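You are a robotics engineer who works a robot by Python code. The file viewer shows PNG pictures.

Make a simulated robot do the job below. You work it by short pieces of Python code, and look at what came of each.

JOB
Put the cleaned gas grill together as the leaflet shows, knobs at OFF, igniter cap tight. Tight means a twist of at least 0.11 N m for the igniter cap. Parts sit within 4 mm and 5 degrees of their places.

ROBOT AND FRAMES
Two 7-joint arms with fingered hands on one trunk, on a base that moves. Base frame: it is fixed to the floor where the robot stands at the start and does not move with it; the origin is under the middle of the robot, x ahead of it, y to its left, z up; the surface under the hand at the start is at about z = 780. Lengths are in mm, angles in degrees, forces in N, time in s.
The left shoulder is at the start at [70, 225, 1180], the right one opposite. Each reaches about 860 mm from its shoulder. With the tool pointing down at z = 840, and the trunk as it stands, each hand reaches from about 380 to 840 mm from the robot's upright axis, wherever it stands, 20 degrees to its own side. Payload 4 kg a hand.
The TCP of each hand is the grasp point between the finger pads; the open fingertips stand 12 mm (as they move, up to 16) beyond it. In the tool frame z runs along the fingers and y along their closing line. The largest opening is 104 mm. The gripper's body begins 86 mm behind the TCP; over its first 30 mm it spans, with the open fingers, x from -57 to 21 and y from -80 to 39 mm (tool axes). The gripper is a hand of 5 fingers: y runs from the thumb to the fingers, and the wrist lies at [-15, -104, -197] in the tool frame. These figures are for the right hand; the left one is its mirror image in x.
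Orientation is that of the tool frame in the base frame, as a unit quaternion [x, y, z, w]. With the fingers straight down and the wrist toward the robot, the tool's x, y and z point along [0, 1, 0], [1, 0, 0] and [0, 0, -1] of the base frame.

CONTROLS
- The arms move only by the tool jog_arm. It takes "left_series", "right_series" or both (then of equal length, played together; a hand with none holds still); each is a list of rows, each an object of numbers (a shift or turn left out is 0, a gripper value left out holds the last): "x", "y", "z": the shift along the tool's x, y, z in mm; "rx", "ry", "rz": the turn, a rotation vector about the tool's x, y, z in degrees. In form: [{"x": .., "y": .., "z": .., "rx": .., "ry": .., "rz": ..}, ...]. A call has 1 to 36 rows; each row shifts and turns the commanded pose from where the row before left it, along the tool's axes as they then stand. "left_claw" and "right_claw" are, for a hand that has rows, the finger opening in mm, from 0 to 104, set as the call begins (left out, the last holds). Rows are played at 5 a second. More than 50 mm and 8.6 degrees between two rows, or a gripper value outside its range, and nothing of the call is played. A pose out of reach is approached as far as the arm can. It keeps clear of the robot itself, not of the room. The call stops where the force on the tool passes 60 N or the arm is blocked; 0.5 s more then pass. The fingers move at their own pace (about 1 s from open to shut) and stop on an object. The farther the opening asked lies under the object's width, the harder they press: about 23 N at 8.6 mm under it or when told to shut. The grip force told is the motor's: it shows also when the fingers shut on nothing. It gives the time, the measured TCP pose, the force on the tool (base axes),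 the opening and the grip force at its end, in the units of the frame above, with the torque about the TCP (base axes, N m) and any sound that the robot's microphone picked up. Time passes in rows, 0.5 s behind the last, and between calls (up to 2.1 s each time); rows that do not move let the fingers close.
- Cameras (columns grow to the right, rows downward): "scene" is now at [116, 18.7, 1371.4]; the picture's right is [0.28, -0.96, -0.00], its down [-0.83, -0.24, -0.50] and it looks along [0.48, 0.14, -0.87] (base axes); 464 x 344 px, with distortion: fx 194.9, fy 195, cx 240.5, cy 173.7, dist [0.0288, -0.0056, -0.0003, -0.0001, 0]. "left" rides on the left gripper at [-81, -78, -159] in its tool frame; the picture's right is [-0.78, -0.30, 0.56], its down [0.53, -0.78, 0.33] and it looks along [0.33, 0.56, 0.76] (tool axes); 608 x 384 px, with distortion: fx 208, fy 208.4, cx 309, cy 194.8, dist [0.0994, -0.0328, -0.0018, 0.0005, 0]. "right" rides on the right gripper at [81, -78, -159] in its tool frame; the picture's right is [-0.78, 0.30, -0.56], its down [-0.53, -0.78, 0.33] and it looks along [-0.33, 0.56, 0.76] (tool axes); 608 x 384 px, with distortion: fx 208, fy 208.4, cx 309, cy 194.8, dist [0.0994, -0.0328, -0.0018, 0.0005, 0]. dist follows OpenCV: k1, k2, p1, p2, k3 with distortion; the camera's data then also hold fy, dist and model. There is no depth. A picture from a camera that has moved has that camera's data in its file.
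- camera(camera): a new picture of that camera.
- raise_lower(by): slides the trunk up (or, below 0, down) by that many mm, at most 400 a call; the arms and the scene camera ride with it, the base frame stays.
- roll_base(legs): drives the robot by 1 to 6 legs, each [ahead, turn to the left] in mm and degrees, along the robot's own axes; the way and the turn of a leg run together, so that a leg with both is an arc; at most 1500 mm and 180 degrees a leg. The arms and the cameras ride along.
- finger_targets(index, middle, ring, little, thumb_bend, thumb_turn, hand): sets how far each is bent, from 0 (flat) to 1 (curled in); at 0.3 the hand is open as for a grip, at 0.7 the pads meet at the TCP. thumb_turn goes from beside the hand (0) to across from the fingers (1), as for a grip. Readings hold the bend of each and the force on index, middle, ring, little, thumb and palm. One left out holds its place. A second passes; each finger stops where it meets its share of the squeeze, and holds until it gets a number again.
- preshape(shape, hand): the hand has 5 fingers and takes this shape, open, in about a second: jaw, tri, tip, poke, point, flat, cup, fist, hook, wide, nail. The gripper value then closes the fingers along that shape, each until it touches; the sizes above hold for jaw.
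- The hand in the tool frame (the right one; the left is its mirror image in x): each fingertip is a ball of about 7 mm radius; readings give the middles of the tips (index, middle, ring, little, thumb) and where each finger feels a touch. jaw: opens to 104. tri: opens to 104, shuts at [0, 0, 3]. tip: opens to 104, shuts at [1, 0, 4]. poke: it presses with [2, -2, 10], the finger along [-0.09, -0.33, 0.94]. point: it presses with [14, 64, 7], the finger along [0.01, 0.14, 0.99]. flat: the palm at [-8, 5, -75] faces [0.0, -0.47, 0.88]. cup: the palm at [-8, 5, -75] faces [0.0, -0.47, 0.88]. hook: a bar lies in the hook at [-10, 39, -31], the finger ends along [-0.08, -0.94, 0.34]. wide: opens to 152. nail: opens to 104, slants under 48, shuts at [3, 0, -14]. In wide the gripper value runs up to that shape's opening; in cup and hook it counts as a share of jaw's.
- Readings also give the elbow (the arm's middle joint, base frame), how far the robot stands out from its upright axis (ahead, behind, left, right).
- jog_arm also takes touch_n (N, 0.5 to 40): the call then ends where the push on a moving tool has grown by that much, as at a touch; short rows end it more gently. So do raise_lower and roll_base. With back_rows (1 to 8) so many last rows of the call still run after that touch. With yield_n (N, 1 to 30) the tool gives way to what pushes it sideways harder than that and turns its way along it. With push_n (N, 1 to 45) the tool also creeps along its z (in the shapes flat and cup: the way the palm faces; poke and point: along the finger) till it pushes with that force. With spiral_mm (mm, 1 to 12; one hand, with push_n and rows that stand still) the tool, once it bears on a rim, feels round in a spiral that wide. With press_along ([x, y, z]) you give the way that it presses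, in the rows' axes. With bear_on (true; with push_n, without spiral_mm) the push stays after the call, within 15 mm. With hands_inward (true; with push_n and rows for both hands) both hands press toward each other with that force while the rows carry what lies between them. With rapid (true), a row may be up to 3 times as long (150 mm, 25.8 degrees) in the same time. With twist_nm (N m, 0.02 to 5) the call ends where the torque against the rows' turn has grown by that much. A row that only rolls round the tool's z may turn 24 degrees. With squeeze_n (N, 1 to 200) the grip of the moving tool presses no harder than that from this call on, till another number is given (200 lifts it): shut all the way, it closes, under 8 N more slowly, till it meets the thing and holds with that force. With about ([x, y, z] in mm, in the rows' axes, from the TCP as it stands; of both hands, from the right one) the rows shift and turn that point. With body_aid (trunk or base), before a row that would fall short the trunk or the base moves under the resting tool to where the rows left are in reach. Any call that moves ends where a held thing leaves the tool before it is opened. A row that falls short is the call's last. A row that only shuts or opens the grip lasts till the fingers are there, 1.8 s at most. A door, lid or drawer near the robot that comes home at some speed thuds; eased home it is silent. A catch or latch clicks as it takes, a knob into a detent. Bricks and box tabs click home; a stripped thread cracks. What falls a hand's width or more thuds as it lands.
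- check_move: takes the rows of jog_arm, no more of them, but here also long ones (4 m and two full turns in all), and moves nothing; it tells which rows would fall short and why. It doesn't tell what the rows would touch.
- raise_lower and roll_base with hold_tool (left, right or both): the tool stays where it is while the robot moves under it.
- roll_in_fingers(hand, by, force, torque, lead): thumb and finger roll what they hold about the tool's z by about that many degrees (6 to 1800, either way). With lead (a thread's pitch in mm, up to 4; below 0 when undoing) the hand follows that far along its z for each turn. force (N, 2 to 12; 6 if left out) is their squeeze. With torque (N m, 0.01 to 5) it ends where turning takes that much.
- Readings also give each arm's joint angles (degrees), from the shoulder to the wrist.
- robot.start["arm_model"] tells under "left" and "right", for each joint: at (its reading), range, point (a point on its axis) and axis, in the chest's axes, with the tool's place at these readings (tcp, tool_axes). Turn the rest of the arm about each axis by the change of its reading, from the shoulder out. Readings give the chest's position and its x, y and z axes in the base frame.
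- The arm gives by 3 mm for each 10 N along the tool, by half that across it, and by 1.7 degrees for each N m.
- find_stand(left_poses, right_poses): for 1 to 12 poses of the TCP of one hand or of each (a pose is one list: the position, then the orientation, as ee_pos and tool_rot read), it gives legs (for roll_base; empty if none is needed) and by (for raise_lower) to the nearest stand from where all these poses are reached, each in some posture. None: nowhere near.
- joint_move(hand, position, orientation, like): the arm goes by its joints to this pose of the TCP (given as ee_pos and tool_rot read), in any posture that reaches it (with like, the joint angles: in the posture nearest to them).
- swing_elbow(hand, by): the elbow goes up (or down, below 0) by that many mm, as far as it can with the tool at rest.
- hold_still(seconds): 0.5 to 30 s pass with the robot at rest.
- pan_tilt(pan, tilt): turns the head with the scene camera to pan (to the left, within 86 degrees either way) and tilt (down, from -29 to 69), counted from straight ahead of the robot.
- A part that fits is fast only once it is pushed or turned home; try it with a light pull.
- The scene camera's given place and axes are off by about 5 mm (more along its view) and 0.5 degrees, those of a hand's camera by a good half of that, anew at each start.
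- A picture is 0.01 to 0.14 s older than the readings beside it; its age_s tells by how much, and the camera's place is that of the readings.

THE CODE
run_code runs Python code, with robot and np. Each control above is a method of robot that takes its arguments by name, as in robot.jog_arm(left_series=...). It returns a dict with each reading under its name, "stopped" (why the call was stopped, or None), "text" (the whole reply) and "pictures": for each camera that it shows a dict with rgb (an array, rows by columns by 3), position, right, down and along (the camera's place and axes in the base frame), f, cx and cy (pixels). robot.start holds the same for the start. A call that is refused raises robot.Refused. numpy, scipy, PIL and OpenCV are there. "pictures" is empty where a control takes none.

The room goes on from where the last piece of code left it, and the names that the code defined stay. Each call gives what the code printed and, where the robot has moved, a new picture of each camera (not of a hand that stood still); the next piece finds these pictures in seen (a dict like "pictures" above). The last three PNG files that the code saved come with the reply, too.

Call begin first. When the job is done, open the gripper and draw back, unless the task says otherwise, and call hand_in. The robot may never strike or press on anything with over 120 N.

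Request:
begin()

```text
The code runs in /workdir/runs/start0.
t: 0.0
left_ee_pos: [418.4, 138.4, 1178.3]
left_tool_rot: [0.708, 0.706, 0.0, 0.001]
left_ft_force: [-0.6, 0.6, 0.2]
left_wrist_torque: [0.01, 0.01, 0.01]
left_finger_gap: 103.6
left_grip_force: 0.0
left_shape: jaw
left_bend: [0.3, 0.3, 0.3, 0.3, 0.3, 0.97]
left_finger forces: [0.0, 0.0, 0.0, 0.0, 0.0, 0.0]
left_fingertips: [[-6.0, 58.2, 3.0], [11.4, 58.6, 3.7], [27.5, 60.8, -0.3], [42.7, 56.9, -18.6], [-0.2, -59.1, 2.9]]
left_joint angles: [107.4, 44.4, -66.0, 127.3, 84.7, -106.2, 79.2]
left_elbow: [306.2, 442.1, 1260.0]
right_ee_pos: [439.1, -232.6, 1111.3]
right_tool_rot: [0.707, 0.707, -0.001, 0.0]
right_ft_force: [-0.2, -0.4, 0.2]
right_wrist_torque: [-0.03, 0.02, 0.01]
right_finger_gap: 103.5
right_grip_force: 0.1
right_shape: jaw
right_bend: [0.3, 0.3, 0.3, 0.3, 0.3, 0.97]
right_finger forces: [0.1, 0.1, 0.0, 0.1, 0.0, 0.0]
right_fingertips: [[5.4, 57.9, 3.3], [-11.4, 59.5, 3.6], [-28.0, 58.9, 0.2], [-42.4, 57.1, -18.5], [-0.1, -59.4, 1.9]]
right_joint angles: [68.8, 53.9, -34.6, 132.5, -111.4, 111.8, -121.4]
right_elbow: [265.6, -484.1, 1122.2]
trunk travel left (down, up): [-675.0, 265.0]
robot x, y, heading: [-0.6, 0.2, 0.2]
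stands out: [515.0, 270.0, 517.0, 563.0]
chest position: [-1.0, -0.6, 1180.3]
chest axes: [[1.0, 0.0, -0.0002], [0.0, 1.0, 0.0], [0.0002, 0.0, 1.0]]
head pan, tilt: [16.0, 60.1]
at 0 s; pictures: scene, right, left
```

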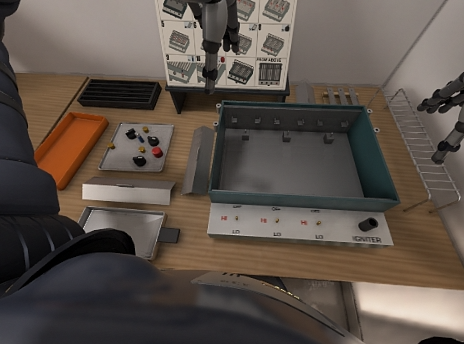

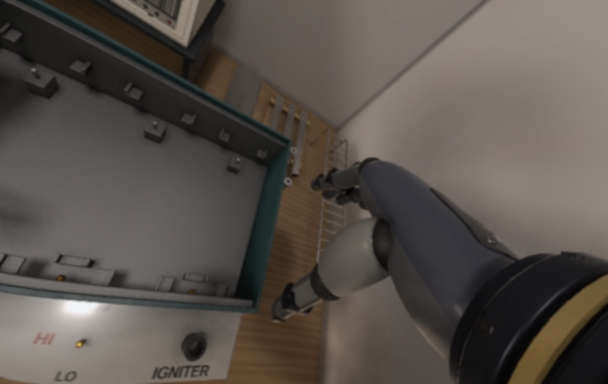

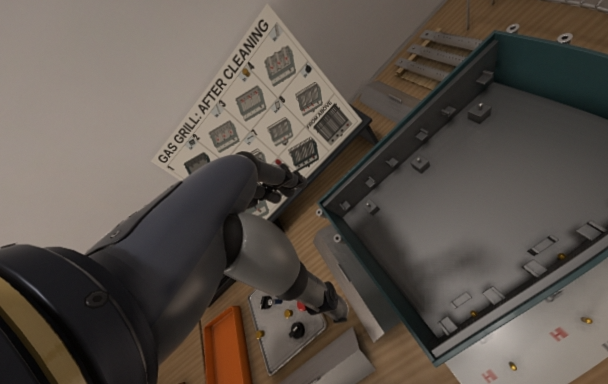

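```python
import cv2, os, json
from PIL import Image
print(os.getcwd(), os.listdir('.'))
print(robot.start.keys())
for k,v in robot.start['pictures'].items():
    print(k,{a:(b if a!='rgb' else b.shape) for a,b in v.items()})
print(robot.start['arm_model'])
def up(img,name,s=3,box=None):
    im=img if box is None else img[box[1]:box[3],box[0]:box[2]]
    im=cv2.resize(im,None,fx=s,fy=s,interpolation=cv2.INTER_CUBIC)
    Image.fromarray(im).save(name)
up(robot.start['pictures']['scene']['rgb'],'a.png',3)
```

```text
/workdir/runs/start0 ['now.json', '.link', '.new', '.mark', '.shown', 'printed.txt', 'pics']
dict_keys(['stopped', 'text', 't', 'left_ee_pos', 'left_tool_rot', 'left_ft_force', 'left_wrist_torque', 'left_finger_gap', 'left_grip_force', 'left_shape', 'left_bend', 'left_finger forces', 'left_fingertips', 'left_joint angles', 'left_elbow', 'right_ee_pos', 'right_tool_rot', 'right_ft_force', 'right_wrist_torque', 'right_finger_gap', 'right_grip_force', 'right_shape', 'right_bend', 'right_finger forces', 'right_fingertips', 'right_joint angles', 'right_elbow', 'trunk travel left (down, up)', 'robot x, y, heading', 'stands out', 'chest position', 'chest axes', 'head pan, tilt', 'pictures', 'arm_model'])
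scene {'position': array([ 116. ,   18.7, 1371.4]), 'right': array([ 2.753e-01, -9.614e-01, -1.000e-04]), 'down': array([-0.8331, -0.2385, -0.4991]), 'along': array([ 0.4798,  0.1374, -0.8666]), 'f': 194.9, 'cx': 240.5, 'cy': 173.7, 'fy': 195.0, 'dist': array([ 0.0288, -0.0056, -0.0003, -0.0001,  0.    ]), 'model': 'radial', 'age_s': 0.098, 'rgb': (344, 464, 3)}
right {'position': array([ 360.9, -152.3, 1270.4]), 'right': array([ 0.2972, -0.7767,  0.5554]), 'down': array([-0.7764, -0.5351, -0.3329]), 'along': array([ 0.5558, -0.3322, -0.7621]), 'f': 208.0, 'cx': 309.0, 'cy': 194.8, 'fy': 208.4, 'dist': array([ 0.0994, -0.0328, -0.0018,  0.0005,  0.    ]), 'model': 'radial', 'age_s': 0.101, 'rgb': (384, 608, 3)}
left {'position': array([ 340.7,   58.4, 1337.9]), 'right': array([-0.2962, -0.7762, -0.5565]), 'down': array([-0.7767,  0.5348, -0.3326]), 'along': array([ 0.5559,  0.3338, -0.7613]), 'f': 208.0, 'cx': 309.0, 'cy': 194.8, 'fy': 208.4, 'dist': array([ 0.0994, -0.0328, -0.0018,  0.0005,  0.    ]), 'model': 'radial', 'age_s': 0.114, 'rgb': (384, 608, 3)}
{'left': {'at': [107.41, 44.45, -66.05, 127.27, 84.73, -106.15, 79.18], 'range': [[-66.0, 170.0], [-23.0, 147.0], [-147.0, 147.0], [2.0, 144.0], [-164.0, 164.0], [-115.0, 115.0], [-172.0, 172.0]], 'point': [[69.8, 155.0, 0.1], [69.8, 225.0, 0.1], [137.2, 294.4, 21.2], [304.4, 443.1, 82.2], [318.8, 352.8, 125.5], [313.9, 153.9, 195.3], [347.0, 153.9, 151.4]], 'axis': [[0.0, -1.0, 0.0], [-0.2994, 0.0, 0.9541], [-0.6811, -0.7003, -0.2137], [0.5449, -0.2898, -0.7868], [0.0232, 0.9432, -0.3314], [-0.7846, -0.1882, -0.5908], [-0.6016, 0.0005, 0.7988]], 'slides': [False, False, False, False, False, False, False], 'tcp': [418.3, 138.8, -1.9], 'tool_axes': [[-0.0001, 1.0, -0.0007], [1.0, 0.0001, -0.0003], [-0.0003, -0.0007,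 -1.0]]}, 'right': {'at': [68.78, 53.95, -34.57, 132.54, -111.41, 111.75, -121.42], 'range': [[-66.0, 170.0], [-23.0, 147.0], [-147.0, 147.0], [2.0, 144.0], [-164.0, 164.0], [-115.0, 115.0], [-172.0, 172.0]], 'point': [[69.8, -155.0, 0.1], [69.8, -225.0, 0.1], [124.1, -305.0, -21.0], [265.4, -485.1, -58.1], [299.5, -413.8, 5.1], [334.0, -246.8, 128.9], [367.1, -246.8, 85.0]], 'axis': [[0.0, -1.0, 0.0], [-0.3617, 0.0, -0.9323], [0.5487, -0.8085, -0.2129], [-0.4154, -0.4846, 0.7698], [0.1635, 0.7927, 0.5873], [-0.6814, 0.5213, -0.5138], [0.602, -0.0001, -0.7985]], 'slides': [False, False, False, False, False, False, False], 'tcp': [438.5, -231.8, -68.3], 'tool_axes': [[0.0, 1.0, -0.0001], [1.0, 0.0, 0.0002], [0.0002, -0.0001, -1.0]]}}
at 0 s; pictures: a.png
```

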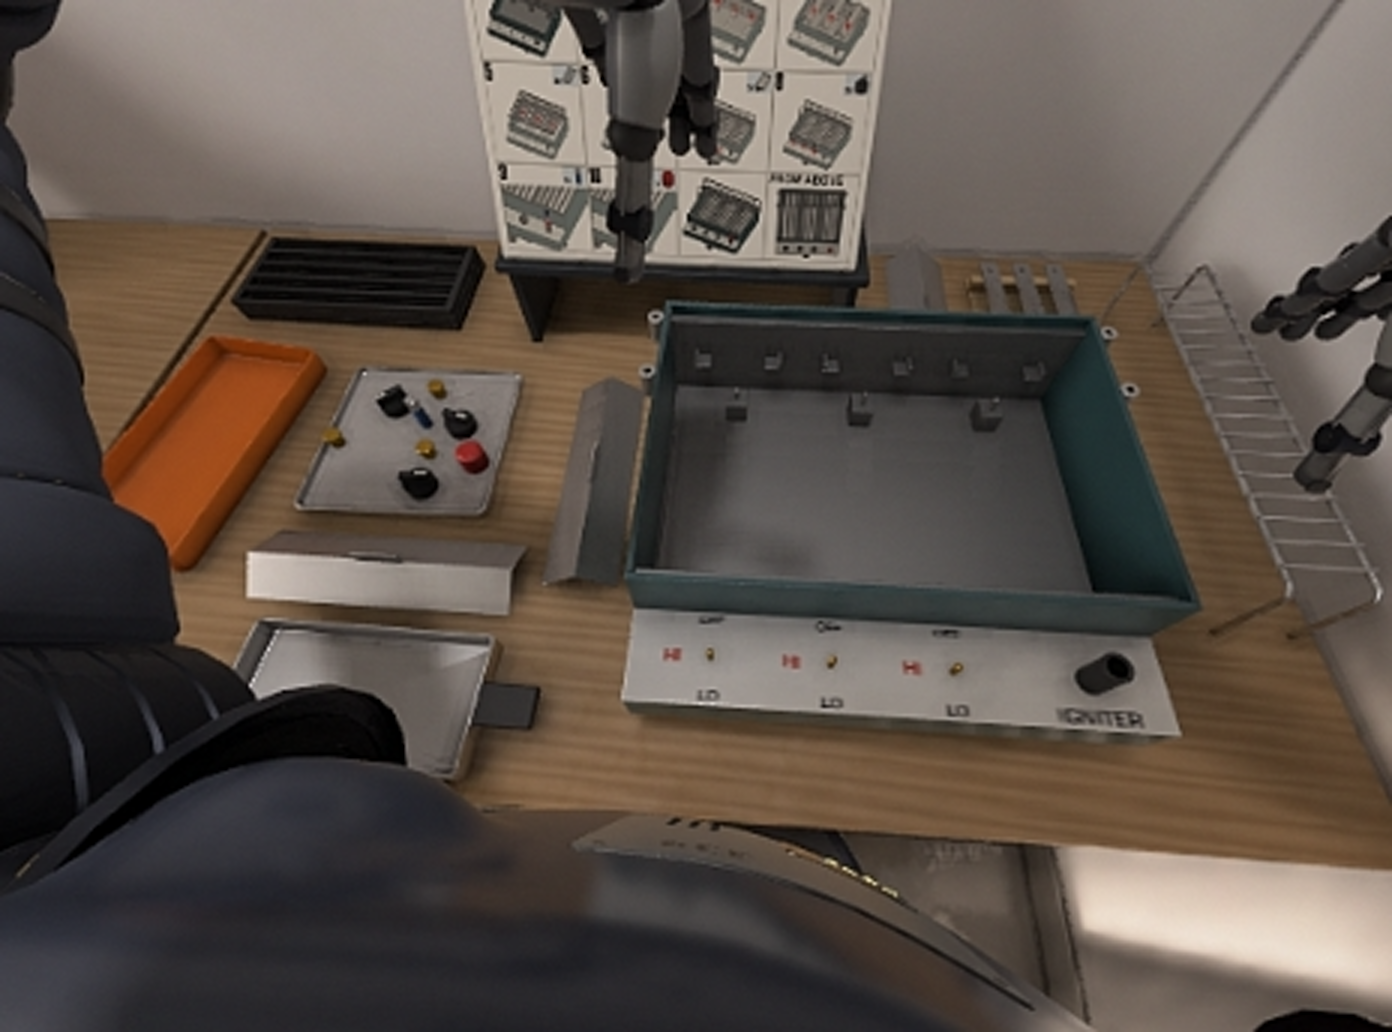

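```python
lib = r'''
import numpy as np, cv2, json, pickle
from PIL import Image
from scipy.spatial.transform import Rotation as Rot, Slerp
np.set_printoptions(precision=2,suppress=True,linewidth=160)
S={'last':None}
def up(img,name,s=3,box=None,grid=0):
    if isinstance(img,dict): img=img['rgb']
    x0,y0=(0,0) if box is None else box[:2]
    im=img if box is None else img[box[1]:box[3],box[0]:box[2]]
    im=cv2.resize(np.ascontiguousarray(im),None,fx=s,fy=s,interpolation=cv2.INTER_CUBIC)
    if grid:
        for x in range((x0//grid+1)*grid,x0+im.shape[1]//s,grid):
            X=int((x-x0+.5)*s); cv2.line(im,(X,0),(X,8),(255,255,0),1); cv2.putText(im,str(x),(X-12,20),0,.4,(255,255,0),1)
        for y in range((y0//grid+1)*grid,y0+im.shape[0]//s,grid):
            Y=int((y-y0+.5)*s); cv2.line(im,(0,Y),(8,Y),(255,255,0),1); cv2.putText(im,str(y),(10,Y+4),0,.4,(255,255,0),1)
    Image.fromarray(im).save(name)
def Kof(c): return np.array([[c['f'],0,c['cx']],[0,c.get('fy',c['f']),c['cy']],[0,0,1.]])
def Rof(c): return np.array([c['right'],c['down'],c['along']]).T
def ray(c,uv):
    n=cv2.undistortPointsIter(np.array([[uv]],float),Kof(c),np.array(c['dist'],float),None,None,(3,50,1e-9))[0,0]
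    d=Rof(c)@np.array([n[0],n[1],1.]); return np.array(c['position'],float),d/np.linalg.norm(d)
def onz(c,uv,z):
    o,d=ray(c,uv); return o+d*(z-o[2])/d[2]
def onplane(c,uv,p,n):
    o,d=ray(c,uv); return o+d*((np.array(p)-o)@n)/(d@n)
def proj(c,P):
    P=np.array(P,float); sh=P.shape
    Q=(P.reshape(-1,3)-c['position'])@Rof(c)
    x=Q[:,0]/Q[:,2]; y=Q[:,1]/Q[:,2]; k1,k2,p1,p2,k3=c['dist']; r2=x*x+y*y
    rad=1+k1*r2+k2*r2*r2+k3*r2**3
    u=(x*rad+2*p1*x*y+p2*(r2+2*x*x))*c['f']+c['cx']; v=(y*rad+p1*(r2+2*y*y)+2*p2*x*y)*c.get('fy',c['f'])+c['cy']
    bad=(Q[:,2]<=1)|(r2>3.3); u[bad]=-1e4; v[bad]=-1e4
    return np.stack([u,v],-1).reshape(sh[:-1]+(2,))
def tri(obs):
    A=np.zeros((3,3));b=np.zeros(3)
    for c,uv in obs:
        o,d=ray(c,uv);M=np.eye(3)-np.outer(d,d);A+=M;b+=M@o
    P=np.linalg.solve(A,b)
    return P,[round(float(np.linalg.norm(proj(c,P)-uv)),1) for c,uv in obs]
def warp(c,o,ex,ey,W,H,s):
    u,v=np.meshgrid(np.arange(int(W*s))/s,np.arange(int(H*s))/s)
    P=np.array(o,float)+u[...,None]*np.array(ex,float)+v[...,None]*np.array(ey,float)
    uv=proj(c,P).astype(np.float32)
    return cv2.remap(c['rgb'],uv[...,0],uv[...,1],cv2.INTER_CUBIC)
def ortho(c,z,x0,x1,y0,y1,s=3,name=None,grid=20,gain=1.0,lines=False):
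    im=warp(c,[x1,y1,z],[0,-1,0],[-1,0,0],y1-y0,x1-x0,s)
    if gain!=1: im=np.clip(im.astype(float)*gain,0,255).astype(np.uint8)
    if grid:
        for y in range(int(np.ceil(y0/grid))*grid,int(y1),grid):
            X=int(round((y1-y)*s)); cv2.line(im,(X,0),(X,8),(255,255,0),1); cv2.putText(im,str(y),(X-14,20),0,.38,(255,255,0),1)
            for x in range(int(np.ceil(x0/grid))*grid,int(x1),grid):
                Y=int(round((x1-x)*s)); cv2.circle(im,(X,Y),1,(0,255,255),-1)
        for x in range(int(np.ceil(x0/grid))*grid,int(x1),grid):
            Y=int(round((x1-x)*s)); cv2.line(im,(0,Y),(8,Y),(255,255,0),1); cv2.putText(im,str(x),(10,Y+4),0,.38,(255,255,0),1)
    if name: Image.fromarray(im).save(name)
    return im
'''
open('lib.py','w').write(lib); exec(lib)
P0=robot.start['pictures']; sc=P0['scene']
for n,uv in dict(boxFL=(209,191),boxFR=(399,202),boxBL=(222,101),boxBR=(364,106),panFL=(208,234),panFR=(393,245),standL=(179,113),tray=(137,148),grate=(120,97),burn=(342,95),rack=(420,150),tedge=(300,277)).items():
    print(n,onz(sc,uv,780),onz(sc,uv,880))
print(tri([(sc,(166,86)),(P0['left'],(258,222))]))
print(tri([(sc,(285,90)),(P0['left'],(360,120))]))
print(tri([(sc,(222,101)),(P0['left'],(320,203))]))
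print(tri([(sc,(209,191)),(P0['left'],(434,364))]))
print(tri([(sc,(364,106)),(P0['left'],(497,32)),(P0['right'],(290,141))]))
print(tri([(sc,(399,202)),(P0['right'],(257,310))]))
up(P0['left'],'a.png',3,(140,0,608,384),20)
up(P0['right'],'b.png',3,(0,0,400,384),20)
```

```text
boxFL [350.72 194.98 780.  ] [311.03 165.17 880.  ]
boxFR [ 482.28 -401.21  780.  ] [ 420.35 -330.21  880.  ]
boxBL [778.28 293.65 780.  ] [666.29 247.16 880.  ]
boxBR [ 912.74 -306.17  780.  ] [ 778.02 -251.24  880.  ]
panFL [218.72 148.32 780.  ] [201.35 126.41 880.  ]
panFR [ 337.59 -370.1   780.  ] [ 300.12 -304.36  880.  ]
standL [656.86 444.63 780.  ] [565.41 372.61 880.  ]
tray [443.4 516.8 780. ] [388.04 432.58 880.  ]
grate [674.02 735.87 780.  ] [579.67 614.61 880.  ]
burn [ 961.12 -213.91  780.  ] [ 818.22 -174.57  880.  ]
rack [ 722.16 -495.87  780.  ] [ 619.66 -408.86  880.  ]
tedge [ 181.91 -127.28  780.  ] [ 170.76 -102.59  880.  ]
(array([755.04, 531.47, 815.9 ]), [2.2, 2.3])
(array([778.4 ,  34.38, 888.72]), [0.0, 0.1])
(array([585.67, 211.49, 951.67]), [0.7, 1.0])
(array([281.3 , 144.47, 954.81]), [0.6, 1.2])
(array([ 666.57, -205.56,  965.  ]), [0.7, 1.6, 0.4])
(array([ 380.47, -283.48,  944.72]), [0.4, 0.5])
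at 0 s; pictures: a.png, b.png
```

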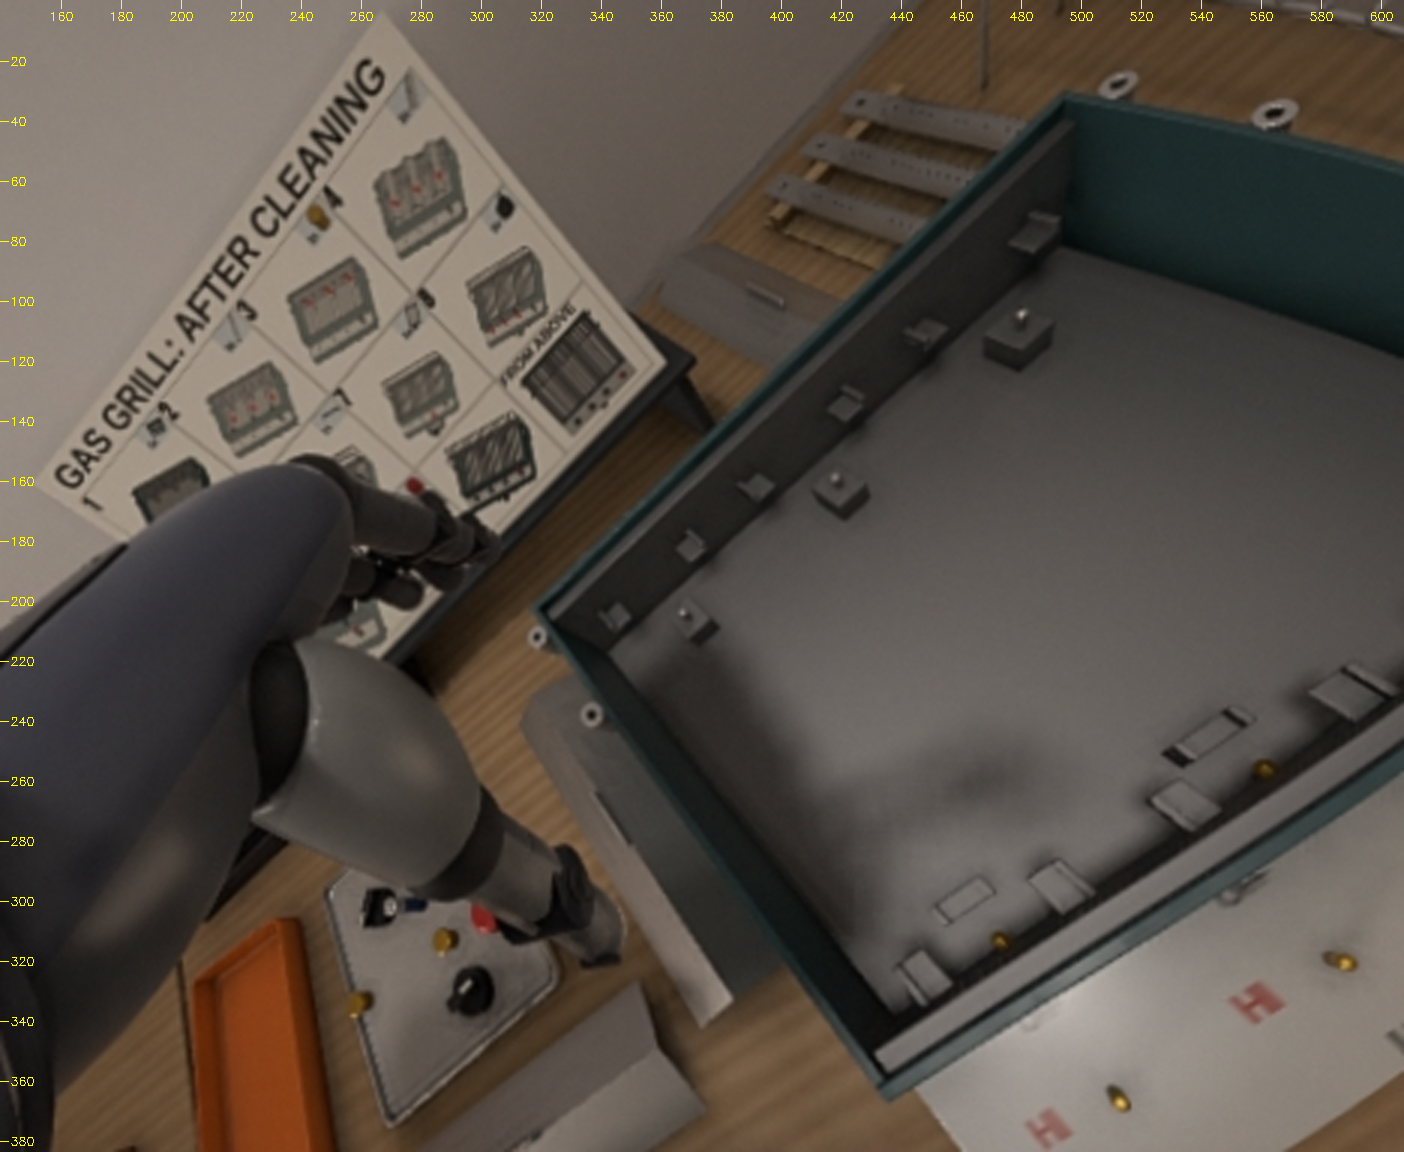

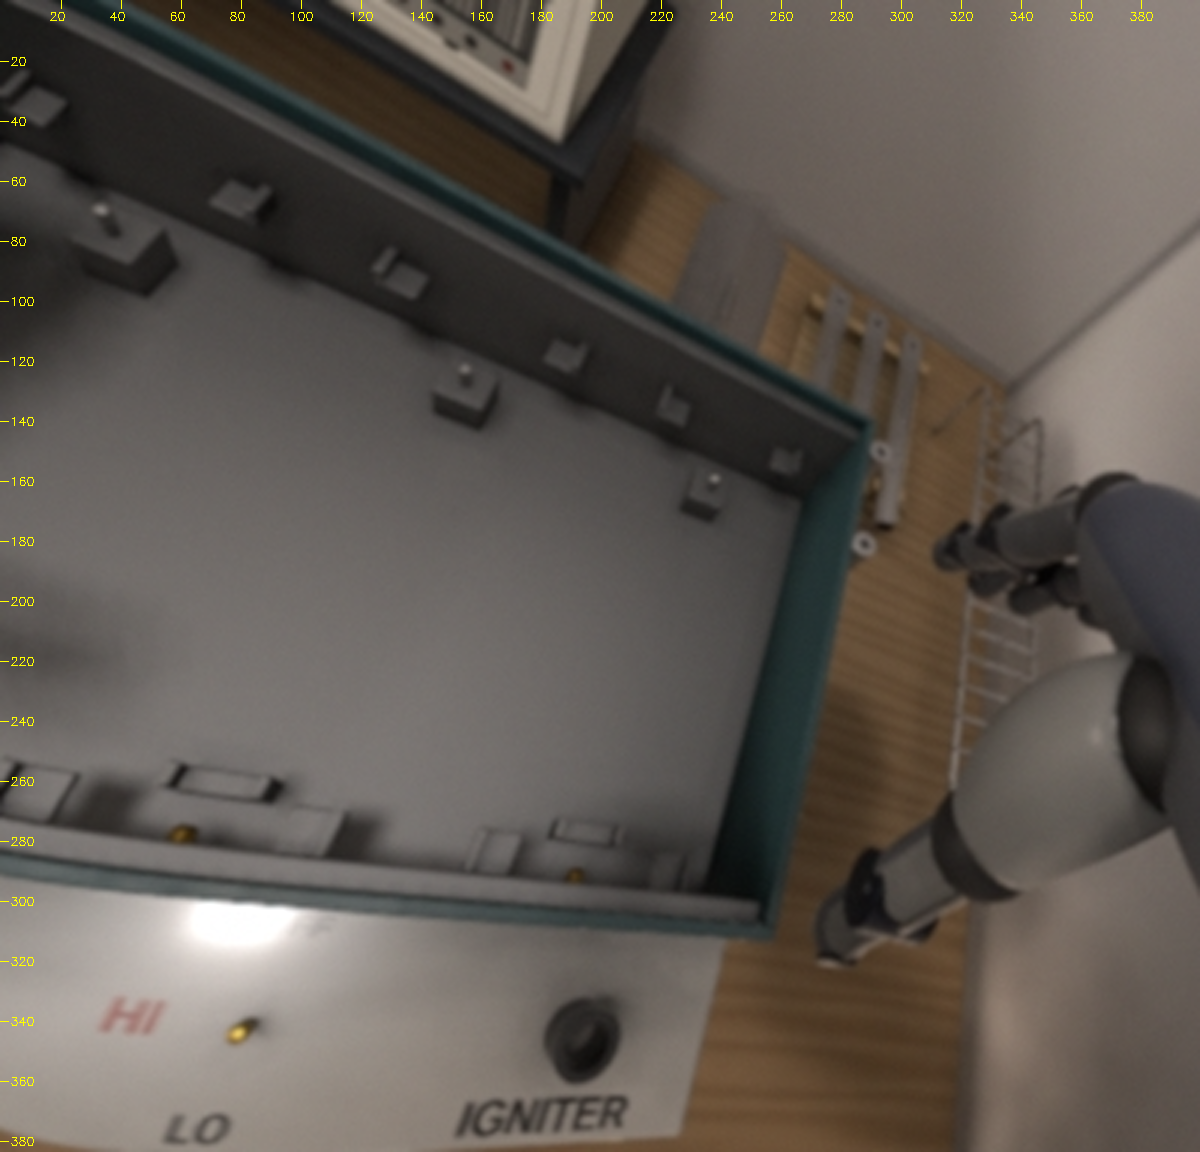

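```python
lib2 = r'''
def note(r):
    S['last']=r; return r
S['last']=robot.start
def pose(h,r=None):
    r=r or S['last']; return np.array(r[h+'_ee_pos'],float),Rot.from_quat(r[h+'_tool_rot']).as_matrix()
def brief(h,r=None):
    r=r or S['last']; p,R=pose(h,r)
    print(h,'t',r['t'],'stop:',r['stopped'],'| p',p,'z',R[:,2],'y',R[:,1],'F',r[h+'_ft_force'],'T',r[h+'_wrist_torque'],'gap',r[h+'_finger_gap'],'grip',r[h+'_grip_force'],'ff',r[h+'_finger forces'],'elb',r[h+'_elbow'])
def cam(n):
    r=robot.camera(camera=n); c=r['pictures'][n]
    if 'left_ee_pos' in r: note(r)
    return c
def head(p,t):
    note(robot.pan_tilt(pan=p,tilt=t)); return cam('scene')
'''
open('lib2.py','w').write(lib2); exec(lib2)
r=robot.pan_tilt(pan=16,tilt=25); print(r['text']); print(r['pictures'].keys())
r=robot.camera(camera='scene'); print(r['text'], r.keys())
s1=r['pictures']['scene']
s2=head(55,40); s3=head(-35,40)
up(s1,'a.png',3);up(s2,'b.png',3);up(s3,'c.png',3)
```

```text
t: 1.4
left_ee_pos: [418.4, 138.4, 1178.3]
left_tool_rot: [0.708, 0.706, 0.0, 0.001]
left_ft_force: [0.4, 0.1, 0.4]
left_wrist_torque: [-0.04, 0.02, 0.01]
left_finger_gap: 103.6
left_grip_force: 0.1
left_shape: jaw
left_bend: [0.3, 0.3, 0.3, 0.3, 0.3, 0.97]
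left_finger forces: [0.0, 0.0, 0.0, 0.1, 0.0, 0.1]
left_fingertips: [[-6.0, 58.2, 3.0], [11.4, 58.6, 3.7], [27.5, 60.8, -0.3], [42.7, 56.9, -18.6], [-0.2, -59.1, 2.9]]
left_joint angles: [107.4, 44.4, -66.0, 127.3, 84.7, -106.2, 79.2]
left_elbow: [306.2, 442.1, 1260.0]
right_ee_pos: [439.1, -232.6, 1111.3]
right_tool_rot: [0.707, 0.707, -0.001, 0.0]
right_ft_force: [-0.2, -0.1, -0.3]
right_wrist_torque: [0.0, -0.02, 0.01]
right_finger_gap: 103.5
right_grip_force: 0.1
right_shape: jaw
right_bend: [0.3, 0.3, 0.3, 0.3, 0.3, 0.97]
right_finger forces: [0.0, 0.0, 0.1, 0.0, 0.0, 0.0]
right_fingertips: [[5.4, 57.9, 3.3], [-11.4, 59.5, 3.6], [-28.0, 58.9, 0.2], [-42.4, 57.1, -18.5], [-0.1, -59.4, 1.9]]
right_joint angles: [68.8, 53.9, -34.6, 132.5, -111.4, 111.8, -121.4]
right_elbow: [265.6, -484.1, 1122.2]
trunk travel left (down, up): [-675.0, 265.0]
robot x, y, heading: [-0.6, 0.2, 0.2]
stands out: [515.0, 270.0, 517.0, 563.0]
chest position: [-1.0, -0.6, 1180.3]
chest axes: [[1.0, 0.0, -0.0002], [0.0, 1.0, 0.0], [0.0002, 0.0, 1.0]]
head pan, tilt: [16.0, 25.1]
dict_keys([])
taken dict_keys(['stopped', 'text', 'taken', 'pictures'])
at 5 s; pictures: scene, a.png, b.png, c.png
```

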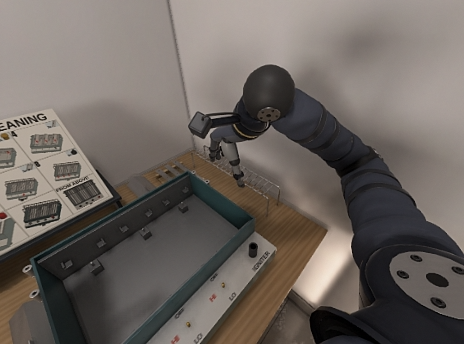

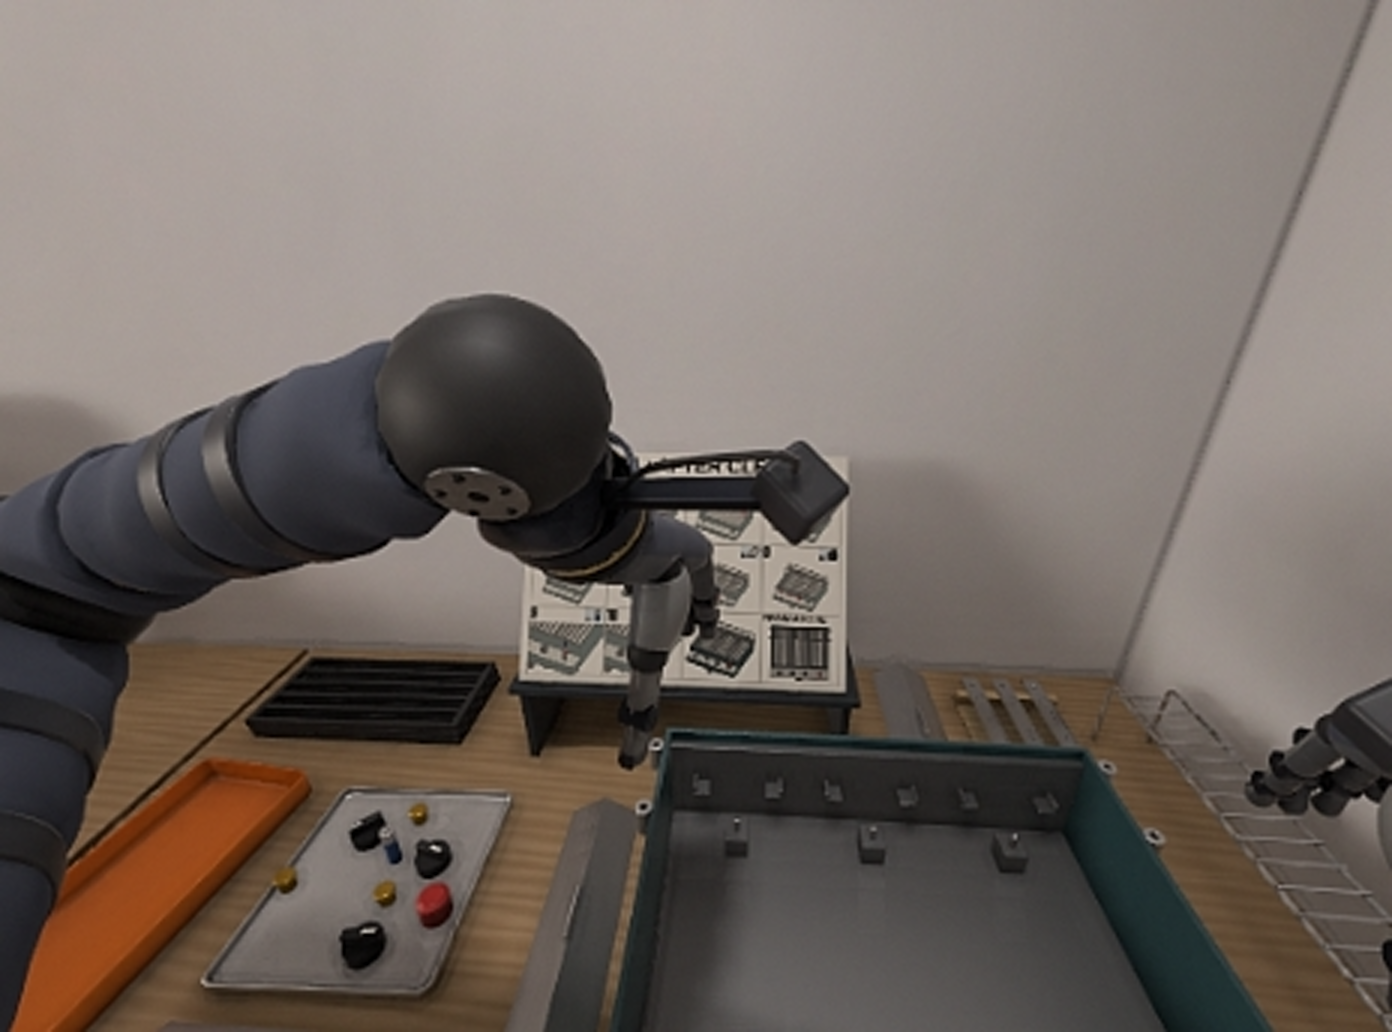

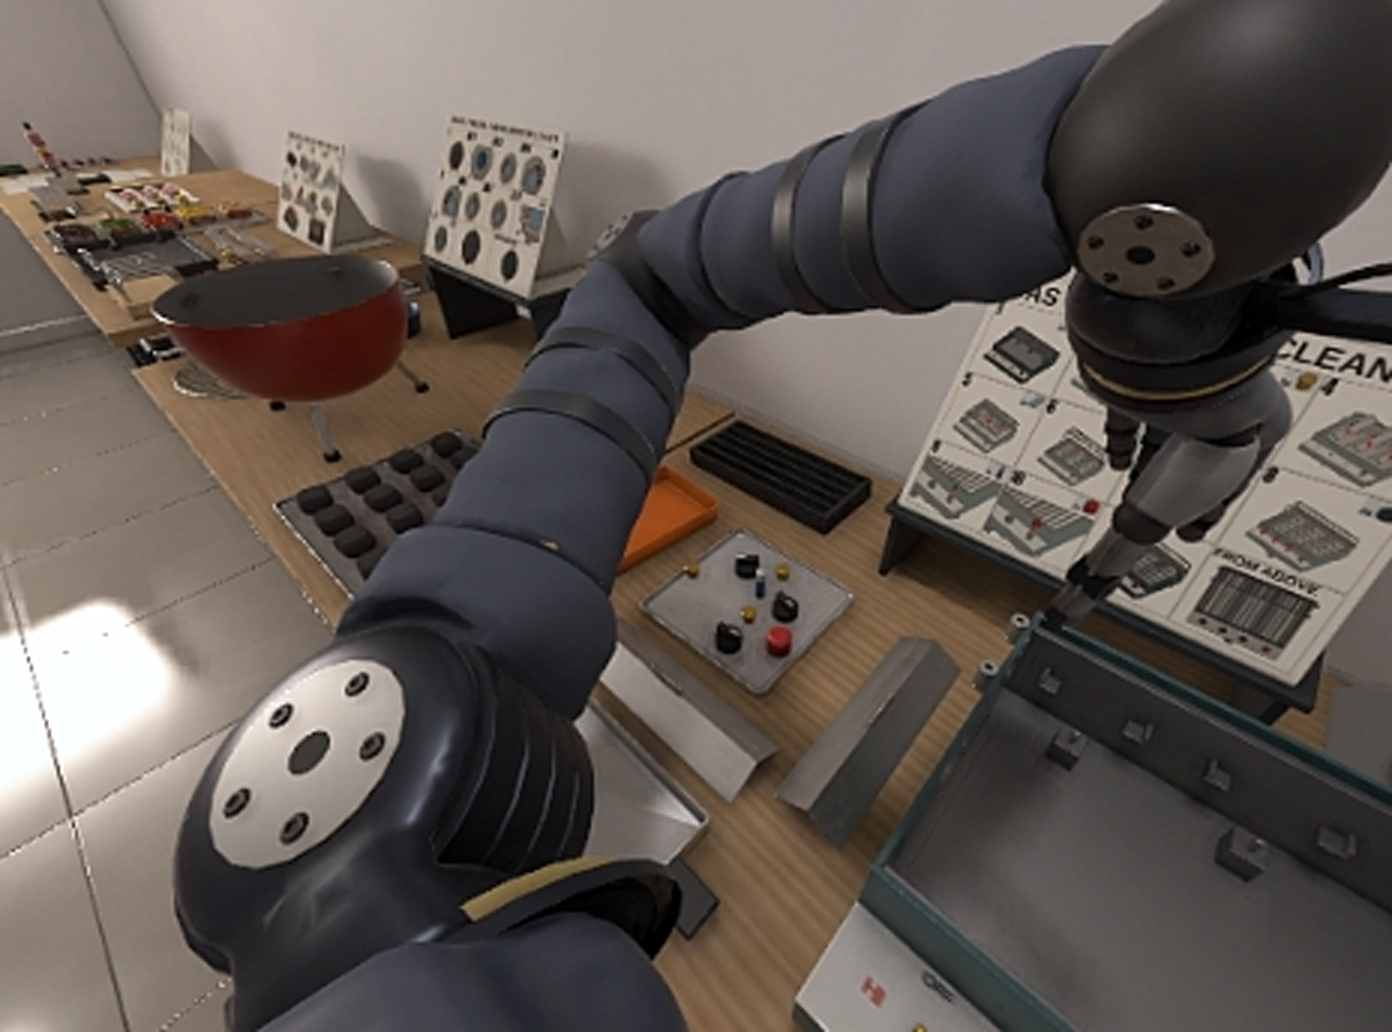

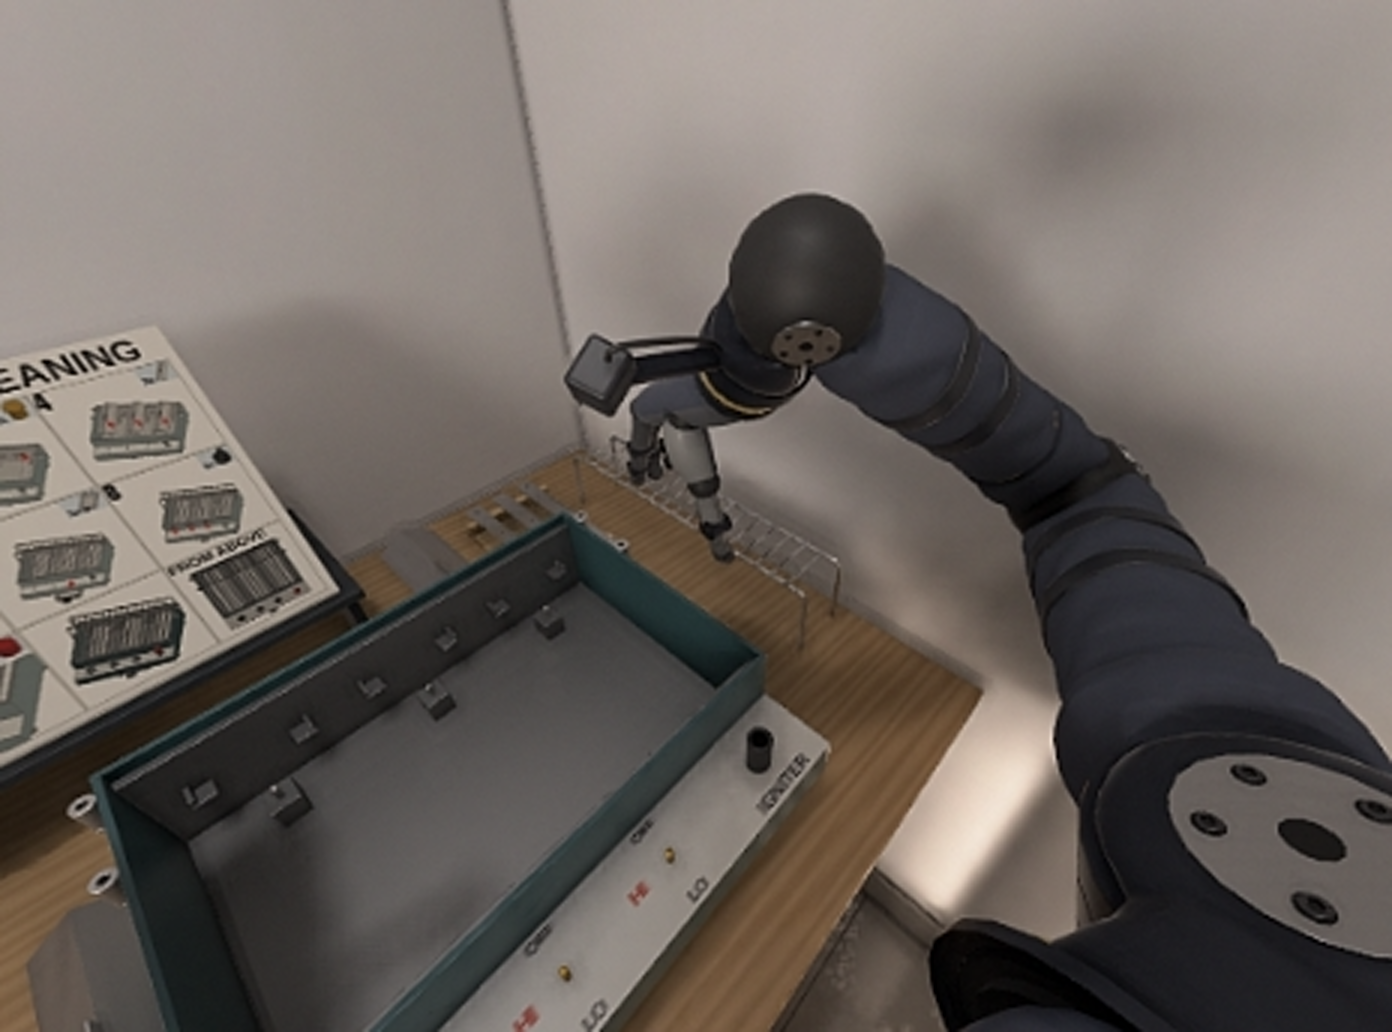

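```python
L0=P0['left'];R0=P0['right']
def s3x(u,v): return ((u+.5)/3-.5,(v+.5)/3-.5)
print('corner',onz(s3,s3x(582,452),780),onz(sc,s3x(1143,265),780),onz(R0,(335,130),780))
print('table FR',onz(s3,s3x(982,692),780),'front edge',onz(s3,s3x(720,1030),780),onz(sc,s3x(1390,868),780),onz(sc,s3x(480,808),780), onz(s2,s3x(135,372),780))
print('back', onz(sc,s3x(263,230),780),onz(sc,s3x(50,222),780))
print('leaf TR',tri([(s1,s3x(849,458)),(L0,(268,4)),(s3,s3x(158,326))]))
print('leaf BR',tri([(s1,s3x(845,692)),(L0,(361,121)),(s3,s3x(341,597)),(R0,(186,47))]))
print('leaf BL',onz(s1,s3x(518,680),886))
print('box BR',tri([(s3,s3x(566,514)),(L0,(495,30.5)),(R0,(290,140))]))
print('box FR',tri([(s3,s3x(765,657)),(sc,s3x(1198,606)),(R0,(257,312))]))
print('box FL',tri([(L0,(435,364)),(sc,s3x(626,573))]))
print('box BL',tri([(L0,(318,202)),(sc,s3x(666,301))]))
```

```text
corner [1054.47 -375.71  780.  ] [1055.32 -380.35  780.  ] [1050.11 -371.07  780.  ]
table FR [ 282.04 -549.39  780.  ] front edge [ 208.93 -109.23  780.  ] [ 273.16 -527.2   780.  ] [ 96.67 241.05 780.  ] [-271.13 1893.78  780.  ]
back [757.55 963.39 780.  ] [ 677.28 1289.08  780.  ]
leaf TR (array([ 859.79,   65.57, 1185.22]), [0.4, 1.7, 0.6])
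leaf BR (array([739.38,  37.33, 916.55]), [0.1, 2.2, 1.6, 1.3])
leaf BL [677.76 471.05 886.  ]
box BR (array([ 670.84, -206.62,  963.66]), [1.0, 2.4, 1.3])
box FR (array([ 378.5 , -281.08,  948.58]), [0.6, 0.2, 0.9])
box FL (array([281.09, 144.36, 956.38]), [0.1, 0.1])
box BL (array([592.64, 215.67, 949.15]), [0.7, 0.6])
at 5 s; pictures: none, as the robot has not moved
```

```python
lib3 = r'''
YAW=np.radians(12.9)
RW=Rot.from_euler('z',YAW).as_matrix()   # bench axes in base
def toW(c):
    if c.get('W'): return c
    d=dict(c); 
    for k in ('position','right','down','along'): d[k]=RW.T@np.array(c[k],float)
    d['W']=True; return d
def pose(h,r=None):
    r=r or S['last']; return RW.T@np.array(r[h+'_ee_pos'],float),RW.T@Rot.from_quat(r[h+'_tool_rot']).as_matrix()
def vec(k,r=None):
    r=r or S['last']; return RW.T@np.array(r[k],float)
def tips(h,r=None):
    r=r or S['last']; p,R=pose(h,r); return p+np.array(r[h+'_fingertips'])@R.T
def brief(h,r=None):
    r=r or S['last']; p,R=pose(h,r)
    print(h[0].upper(),'t',r['t'],'stop:',r['stopped'],'| p',p.round(1),'z',R[:,2],'y',R[:,1],'F',vec(h+'_ft_force',r).round(1),'T',vec(h+'_wrist_torque',r),'gap',r[h+'_finger_gap'],'grip',r[h+'_grip_force'],'ff',r[h+'_finger forces'],'elb',vec(h+'_elbow',r).round(0))
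    ex=[l for l in r['text'].split('\n') if l.split(':')[0] not in STD]
    if ex: print('   >>',' | '.join(ex))
STD=set(l.split(':')[0] for l in robot.start['text'].split('\n'))
def cam(n):
    r=robot.camera(camera=n); c=toW(r['pictures'][n])
    if n!='scene': c['tool']=pose(n)
    return c
def head(p,t):
    note(robot.pan_tilt(pan=p,tilt=t)); return cam('scene')
def unit(v): v=np.array(v,float); return v/np.linalg.norm(v)
def RZY(z,y):
    z=unit(z); y=np.array(y,float); y=unit(y-z*(y@z)); return np.array([np.cross(y,z),y,z]).T
def Rax(ax,deg): return Rot.from_rotvec(unit(ax)*np.radians(deg)).as_matrix()
def down(yaw=0,pitch=0,roll=0):
    # yaw of tool y about bench z; pitch>0 leans fingers forward (along tool y); roll about tool y
    R=RZY([0,0,-1],[1,0,0]); 
    return Rax([0,0,1],yaw)@R@Rax([1,0,0],-pitch)@Rax([0,1,0],roll)
def mkrows(p0,R0,way,step=35,ang=7.5):
    rows=[]
    for p1,R1 in way:
        p1=np.array(p1,float)
        if R1 is None: R1=R0
        rv=Rot.from_matrix(R0.T@R1).as_rotvec()
        n=max(1,int(np.ceil(max(np.linalg.norm(p1-p0)/step,np.degrees(np.linalg.norm(rv))/ang)-1e-6)))
        Rc=R0; d=(p1-p0)/n; dR=Rot.from_rotvec(rv/n).as_matrix()
        for i in range(n):
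            t=Rc.T@d; a=np.degrees(rv/n)
            rows.append(dict(x=float(t[0]),y=float(t[1]),z=float(t[2]),rx=float(a[0]),ry=float(a[1]),rz=float(a[2]))); Rc=Rc@dR
        p0,R0=p1,R1
    return rows
def chk(h,way):
    p0,R0=pose(h); rows=mkrows(p0,R0,way,400,40)
    r=robot.check_move(**{h+'_series':rows}); print(r['text']); return r
def path(h,way,step=35,ang=7.5,claw=None,still=0,quiet=False,**kw):
    p0,R0=pose(h); rows=mkrows(p0,R0,way,step,ang)+[dict(x=0)]*still
    while rows:
        a={h+'_series':rows[:36]}; rows=rows[36:]
        if claw is not None: a[h+'_claw']=claw
        r=note(robot.jog_arm(**a,**kw))
        if r['stopped']: break
    if not quiet or r['stopped']: brief(h)
    return r
def go(h,p,R=None,**kw): return path(h,[(p,R)],**kw)
def rel(h,d,**kw): return go(h,pose(h)[0]+np.array(d,float),None,**kw)
def claw(h,g,n=1,**kw):
    r=note(robot.jog_arm(**{h+'_series':[dict(x=0)]*n,h+'_claw':g},**kw)); brief(h); return r
def shape(h,s):
    r=note(robot.preshape(shape=s,hand=h)); return r
def bpose(p,R): return [float(x) for x in RW@np.array(p,float)],[float(x) for x in Rot.from_matrix(RW@R).as_quat()]
def jmove(h,p,R,like=None):
    a,b=bpose(p,R); kw={} if like is None else dict(like=like)
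    r=note(robot.joint_move(hand=h,position=a,orientation=b,**kw)); brief(h); return r
def base():
    x,y,a=S['last']['robot x, y, heading']; w=RW.T@np.array([x,y,0]); return np.array([w[0],w[1],a-np.degrees(YAW)])
CAMT={}
for h in ('left','right'):
    c=toW(robot.start['pictures'][h]); p,R=pose(h,robot.start)
    CAMT[h]=(R.T@(c['position']-p),R.T@Rof(c))
def camat(h,p,R):
    c=dict(toW(robot.start['pictures'][h])); t,Q=CAMT[h]; M=R@Q
    c['position']=np.array(p,float)+R@t; c['right'],c['down'],c['along']=M.T; return c
'''
open('lib3.py','w').write(lib3); exec(lib3)
print(CAMT)
sc,L0,R0,s1,s2,s3=[toW(c) for c in (sc,L0,R0,s1,s2,s3)]
TR=tri([(s1,s3x(849,458)),(L0,(268,4)),(s3,s3x(158,326))])[0]; BR=tri([(s1,s3x(845,692)),(L0,(361,121)),(s3,s3x(341,597)),(R0,(186,47))])[0]
ey=unit(BR-TR); ey[1]=0; ey=unit(ey); nL=np.cross(ey,[0,-1,0]); print(TR,BR,ey,nL)
print('BL',onplane(s1,s3x(518,680),TR,nL),'TL',onplane(L0,(151,164),TR,nL))
brief('left');brief('right'); print(base())
# tool pointing forward-down; see where the leaflet lands in the picture
ctr=(TR+BR)/2+[0,170,0]
for pitch in (20,35,50):
  for yaw in (0,-20,-35):
    R=down(yaw,pitch); c=camat('left',ctr+[-70,100,30],R)
    print(pitch,yaw,c['position'],c['along'],proj(c,ctr), 'dist',(c['position']-TR)@nL)
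```

```text
{'left': (array([ -80.44,  -77.25, -159.6 ]), array([[-0.78,  0.53,  0.34],
       [-0.29, -0.78,  0.55],
       [ 0.56,  0.33,  0.76]])), 'right': (array([  80.07,  -78.43, -159.1 ]), array([[-0.78, -0.53, -0.33],
       [ 0.3 , -0.78,  0.56],
       [-0.55,  0.33,  0.76]]))}
[ 852.73 -128.03 1185.22] [ 729.05 -128.68  916.55] [-0.42  0.   -0.91] [-0.91  0.    0.42]
BL [729.45 289.48 917.41] TL [ 853.48  276.45 1186.85]
L t 4.9 stop: None | p [ 438.7   41.5 1178.3] z [ 0. -0. -1.] y [ 0.97 -0.23  0.  ] F [ 0.3 -0.5  0. ] T [0.   0.01 0.01] gap 103.6 grip 0.1 ff [0.0, 0.0, 0.0, 0.1, 0.1, 0.0] elb [ 397.  363. 1260.]
R t 4.9 stop: None | p [ 376.1 -324.8 1111.3] z [-0. -0. -1.] y [ 0.97 -0.22 -0.  ] F [ 0.3 -0.3 -0.2] T [0.01 0.01 0.  ] gap 103.5 grip 0.1 ff [0.1, 0.0, 0.0, 0.0, 0.0, 0.0] elb [ 151. -531. 1122.]
[ -0.54   0.33 -12.7 ]
20 0 [ 593.72   61.2  1204.43] [ 0.78  0.34 -0.53] [396.44 153.94] dist 243.31607238009758
20 -20 [ 573.87  109.55 1204.43] [ 0.85  0.05 -0.53] [363.74 157.47] dist 261.3421152298537
20 -35 [ 570.58  148.69 1204.43] [ 0.83 -0.17 -0.53] [342.24 164.86] dist 264.33786337805765
35 0 [ 566.07   61.2  1167.31] [ 0.89  0.34 -0.31] [406.87 169.05] dist 252.90329912015662
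35 -20 [ 547.9   119.   1167.31] [ 0.95  0.01 -0.31] [375.92 174.88] dist 269.414952275952
35 -35 [ 547.93  164.55 1167.31] [ 0.92 -0.24 -0.31] [355.27 182.71] dist 269.38378383235727
50 0 [ 548.98   61.2  1124.3 ] [ 0.94  0.34 -0.07] [418.17 184.46] dist 250.4437823272007
50 -20 [ 531.84  124.85 1124.3 ] [ 1.   -0.01 -0.07] [388.43 192.94] dist 266.0190252942653
50 -35 [ 533.93  174.35 1124.3 ] [ 0.96 -0.26 -0.07] [368.07 201.49] dist 264.1161883175962
at 5 s; pictures: none, as the robot has not moved
```

```python
LTL=np.array([853.,283,1186]); Lex=np.array([0,-1.,0]); Ley=ey
def lpt(a,b,d=0): return LTL+Lex*a+Ley*b+nL*d
R=down(-15,38); p=lpt(130,150,65); print(p)
chk('left',[(p,R)])
go('left',p,R,claw=10)
c=cam('left'); LF=[c]
Image.fromarray(warp(c,LTL,Lex,Ley,412,297,3.5)).save('a.png')
```

```text
[ 731.23  153.   1076.92]
every row is in reach
left fingertips at the last pose, as now bent (base frame): [[725.0, 306.0, 1109.0], [727.0, 323.0, 1109.0], [726.0, 340.0, 1113.0], [713.0, 355.0, 1126.0], [633.0, 315.0, 1038.0]]
L t 7.5 stop: None | p [ 729.5  152.7 1076.7] z [ 0.59 -0.15 -0.79] y [ 0.76 -0.21  0.61] F [ 0.1 -0.  -0.4] T [0.03 0.   0.02] gap 9.6 grip 0.1 ff [0.1, 0.0, 0.0, 0.0, 0.0, 0.0] elb [ 336.  455. 1147.]
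   >> left joints allow a turn about the tool's z of: [20.0, -140.0]
at 8 s; pictures: scene, left, a.png
```

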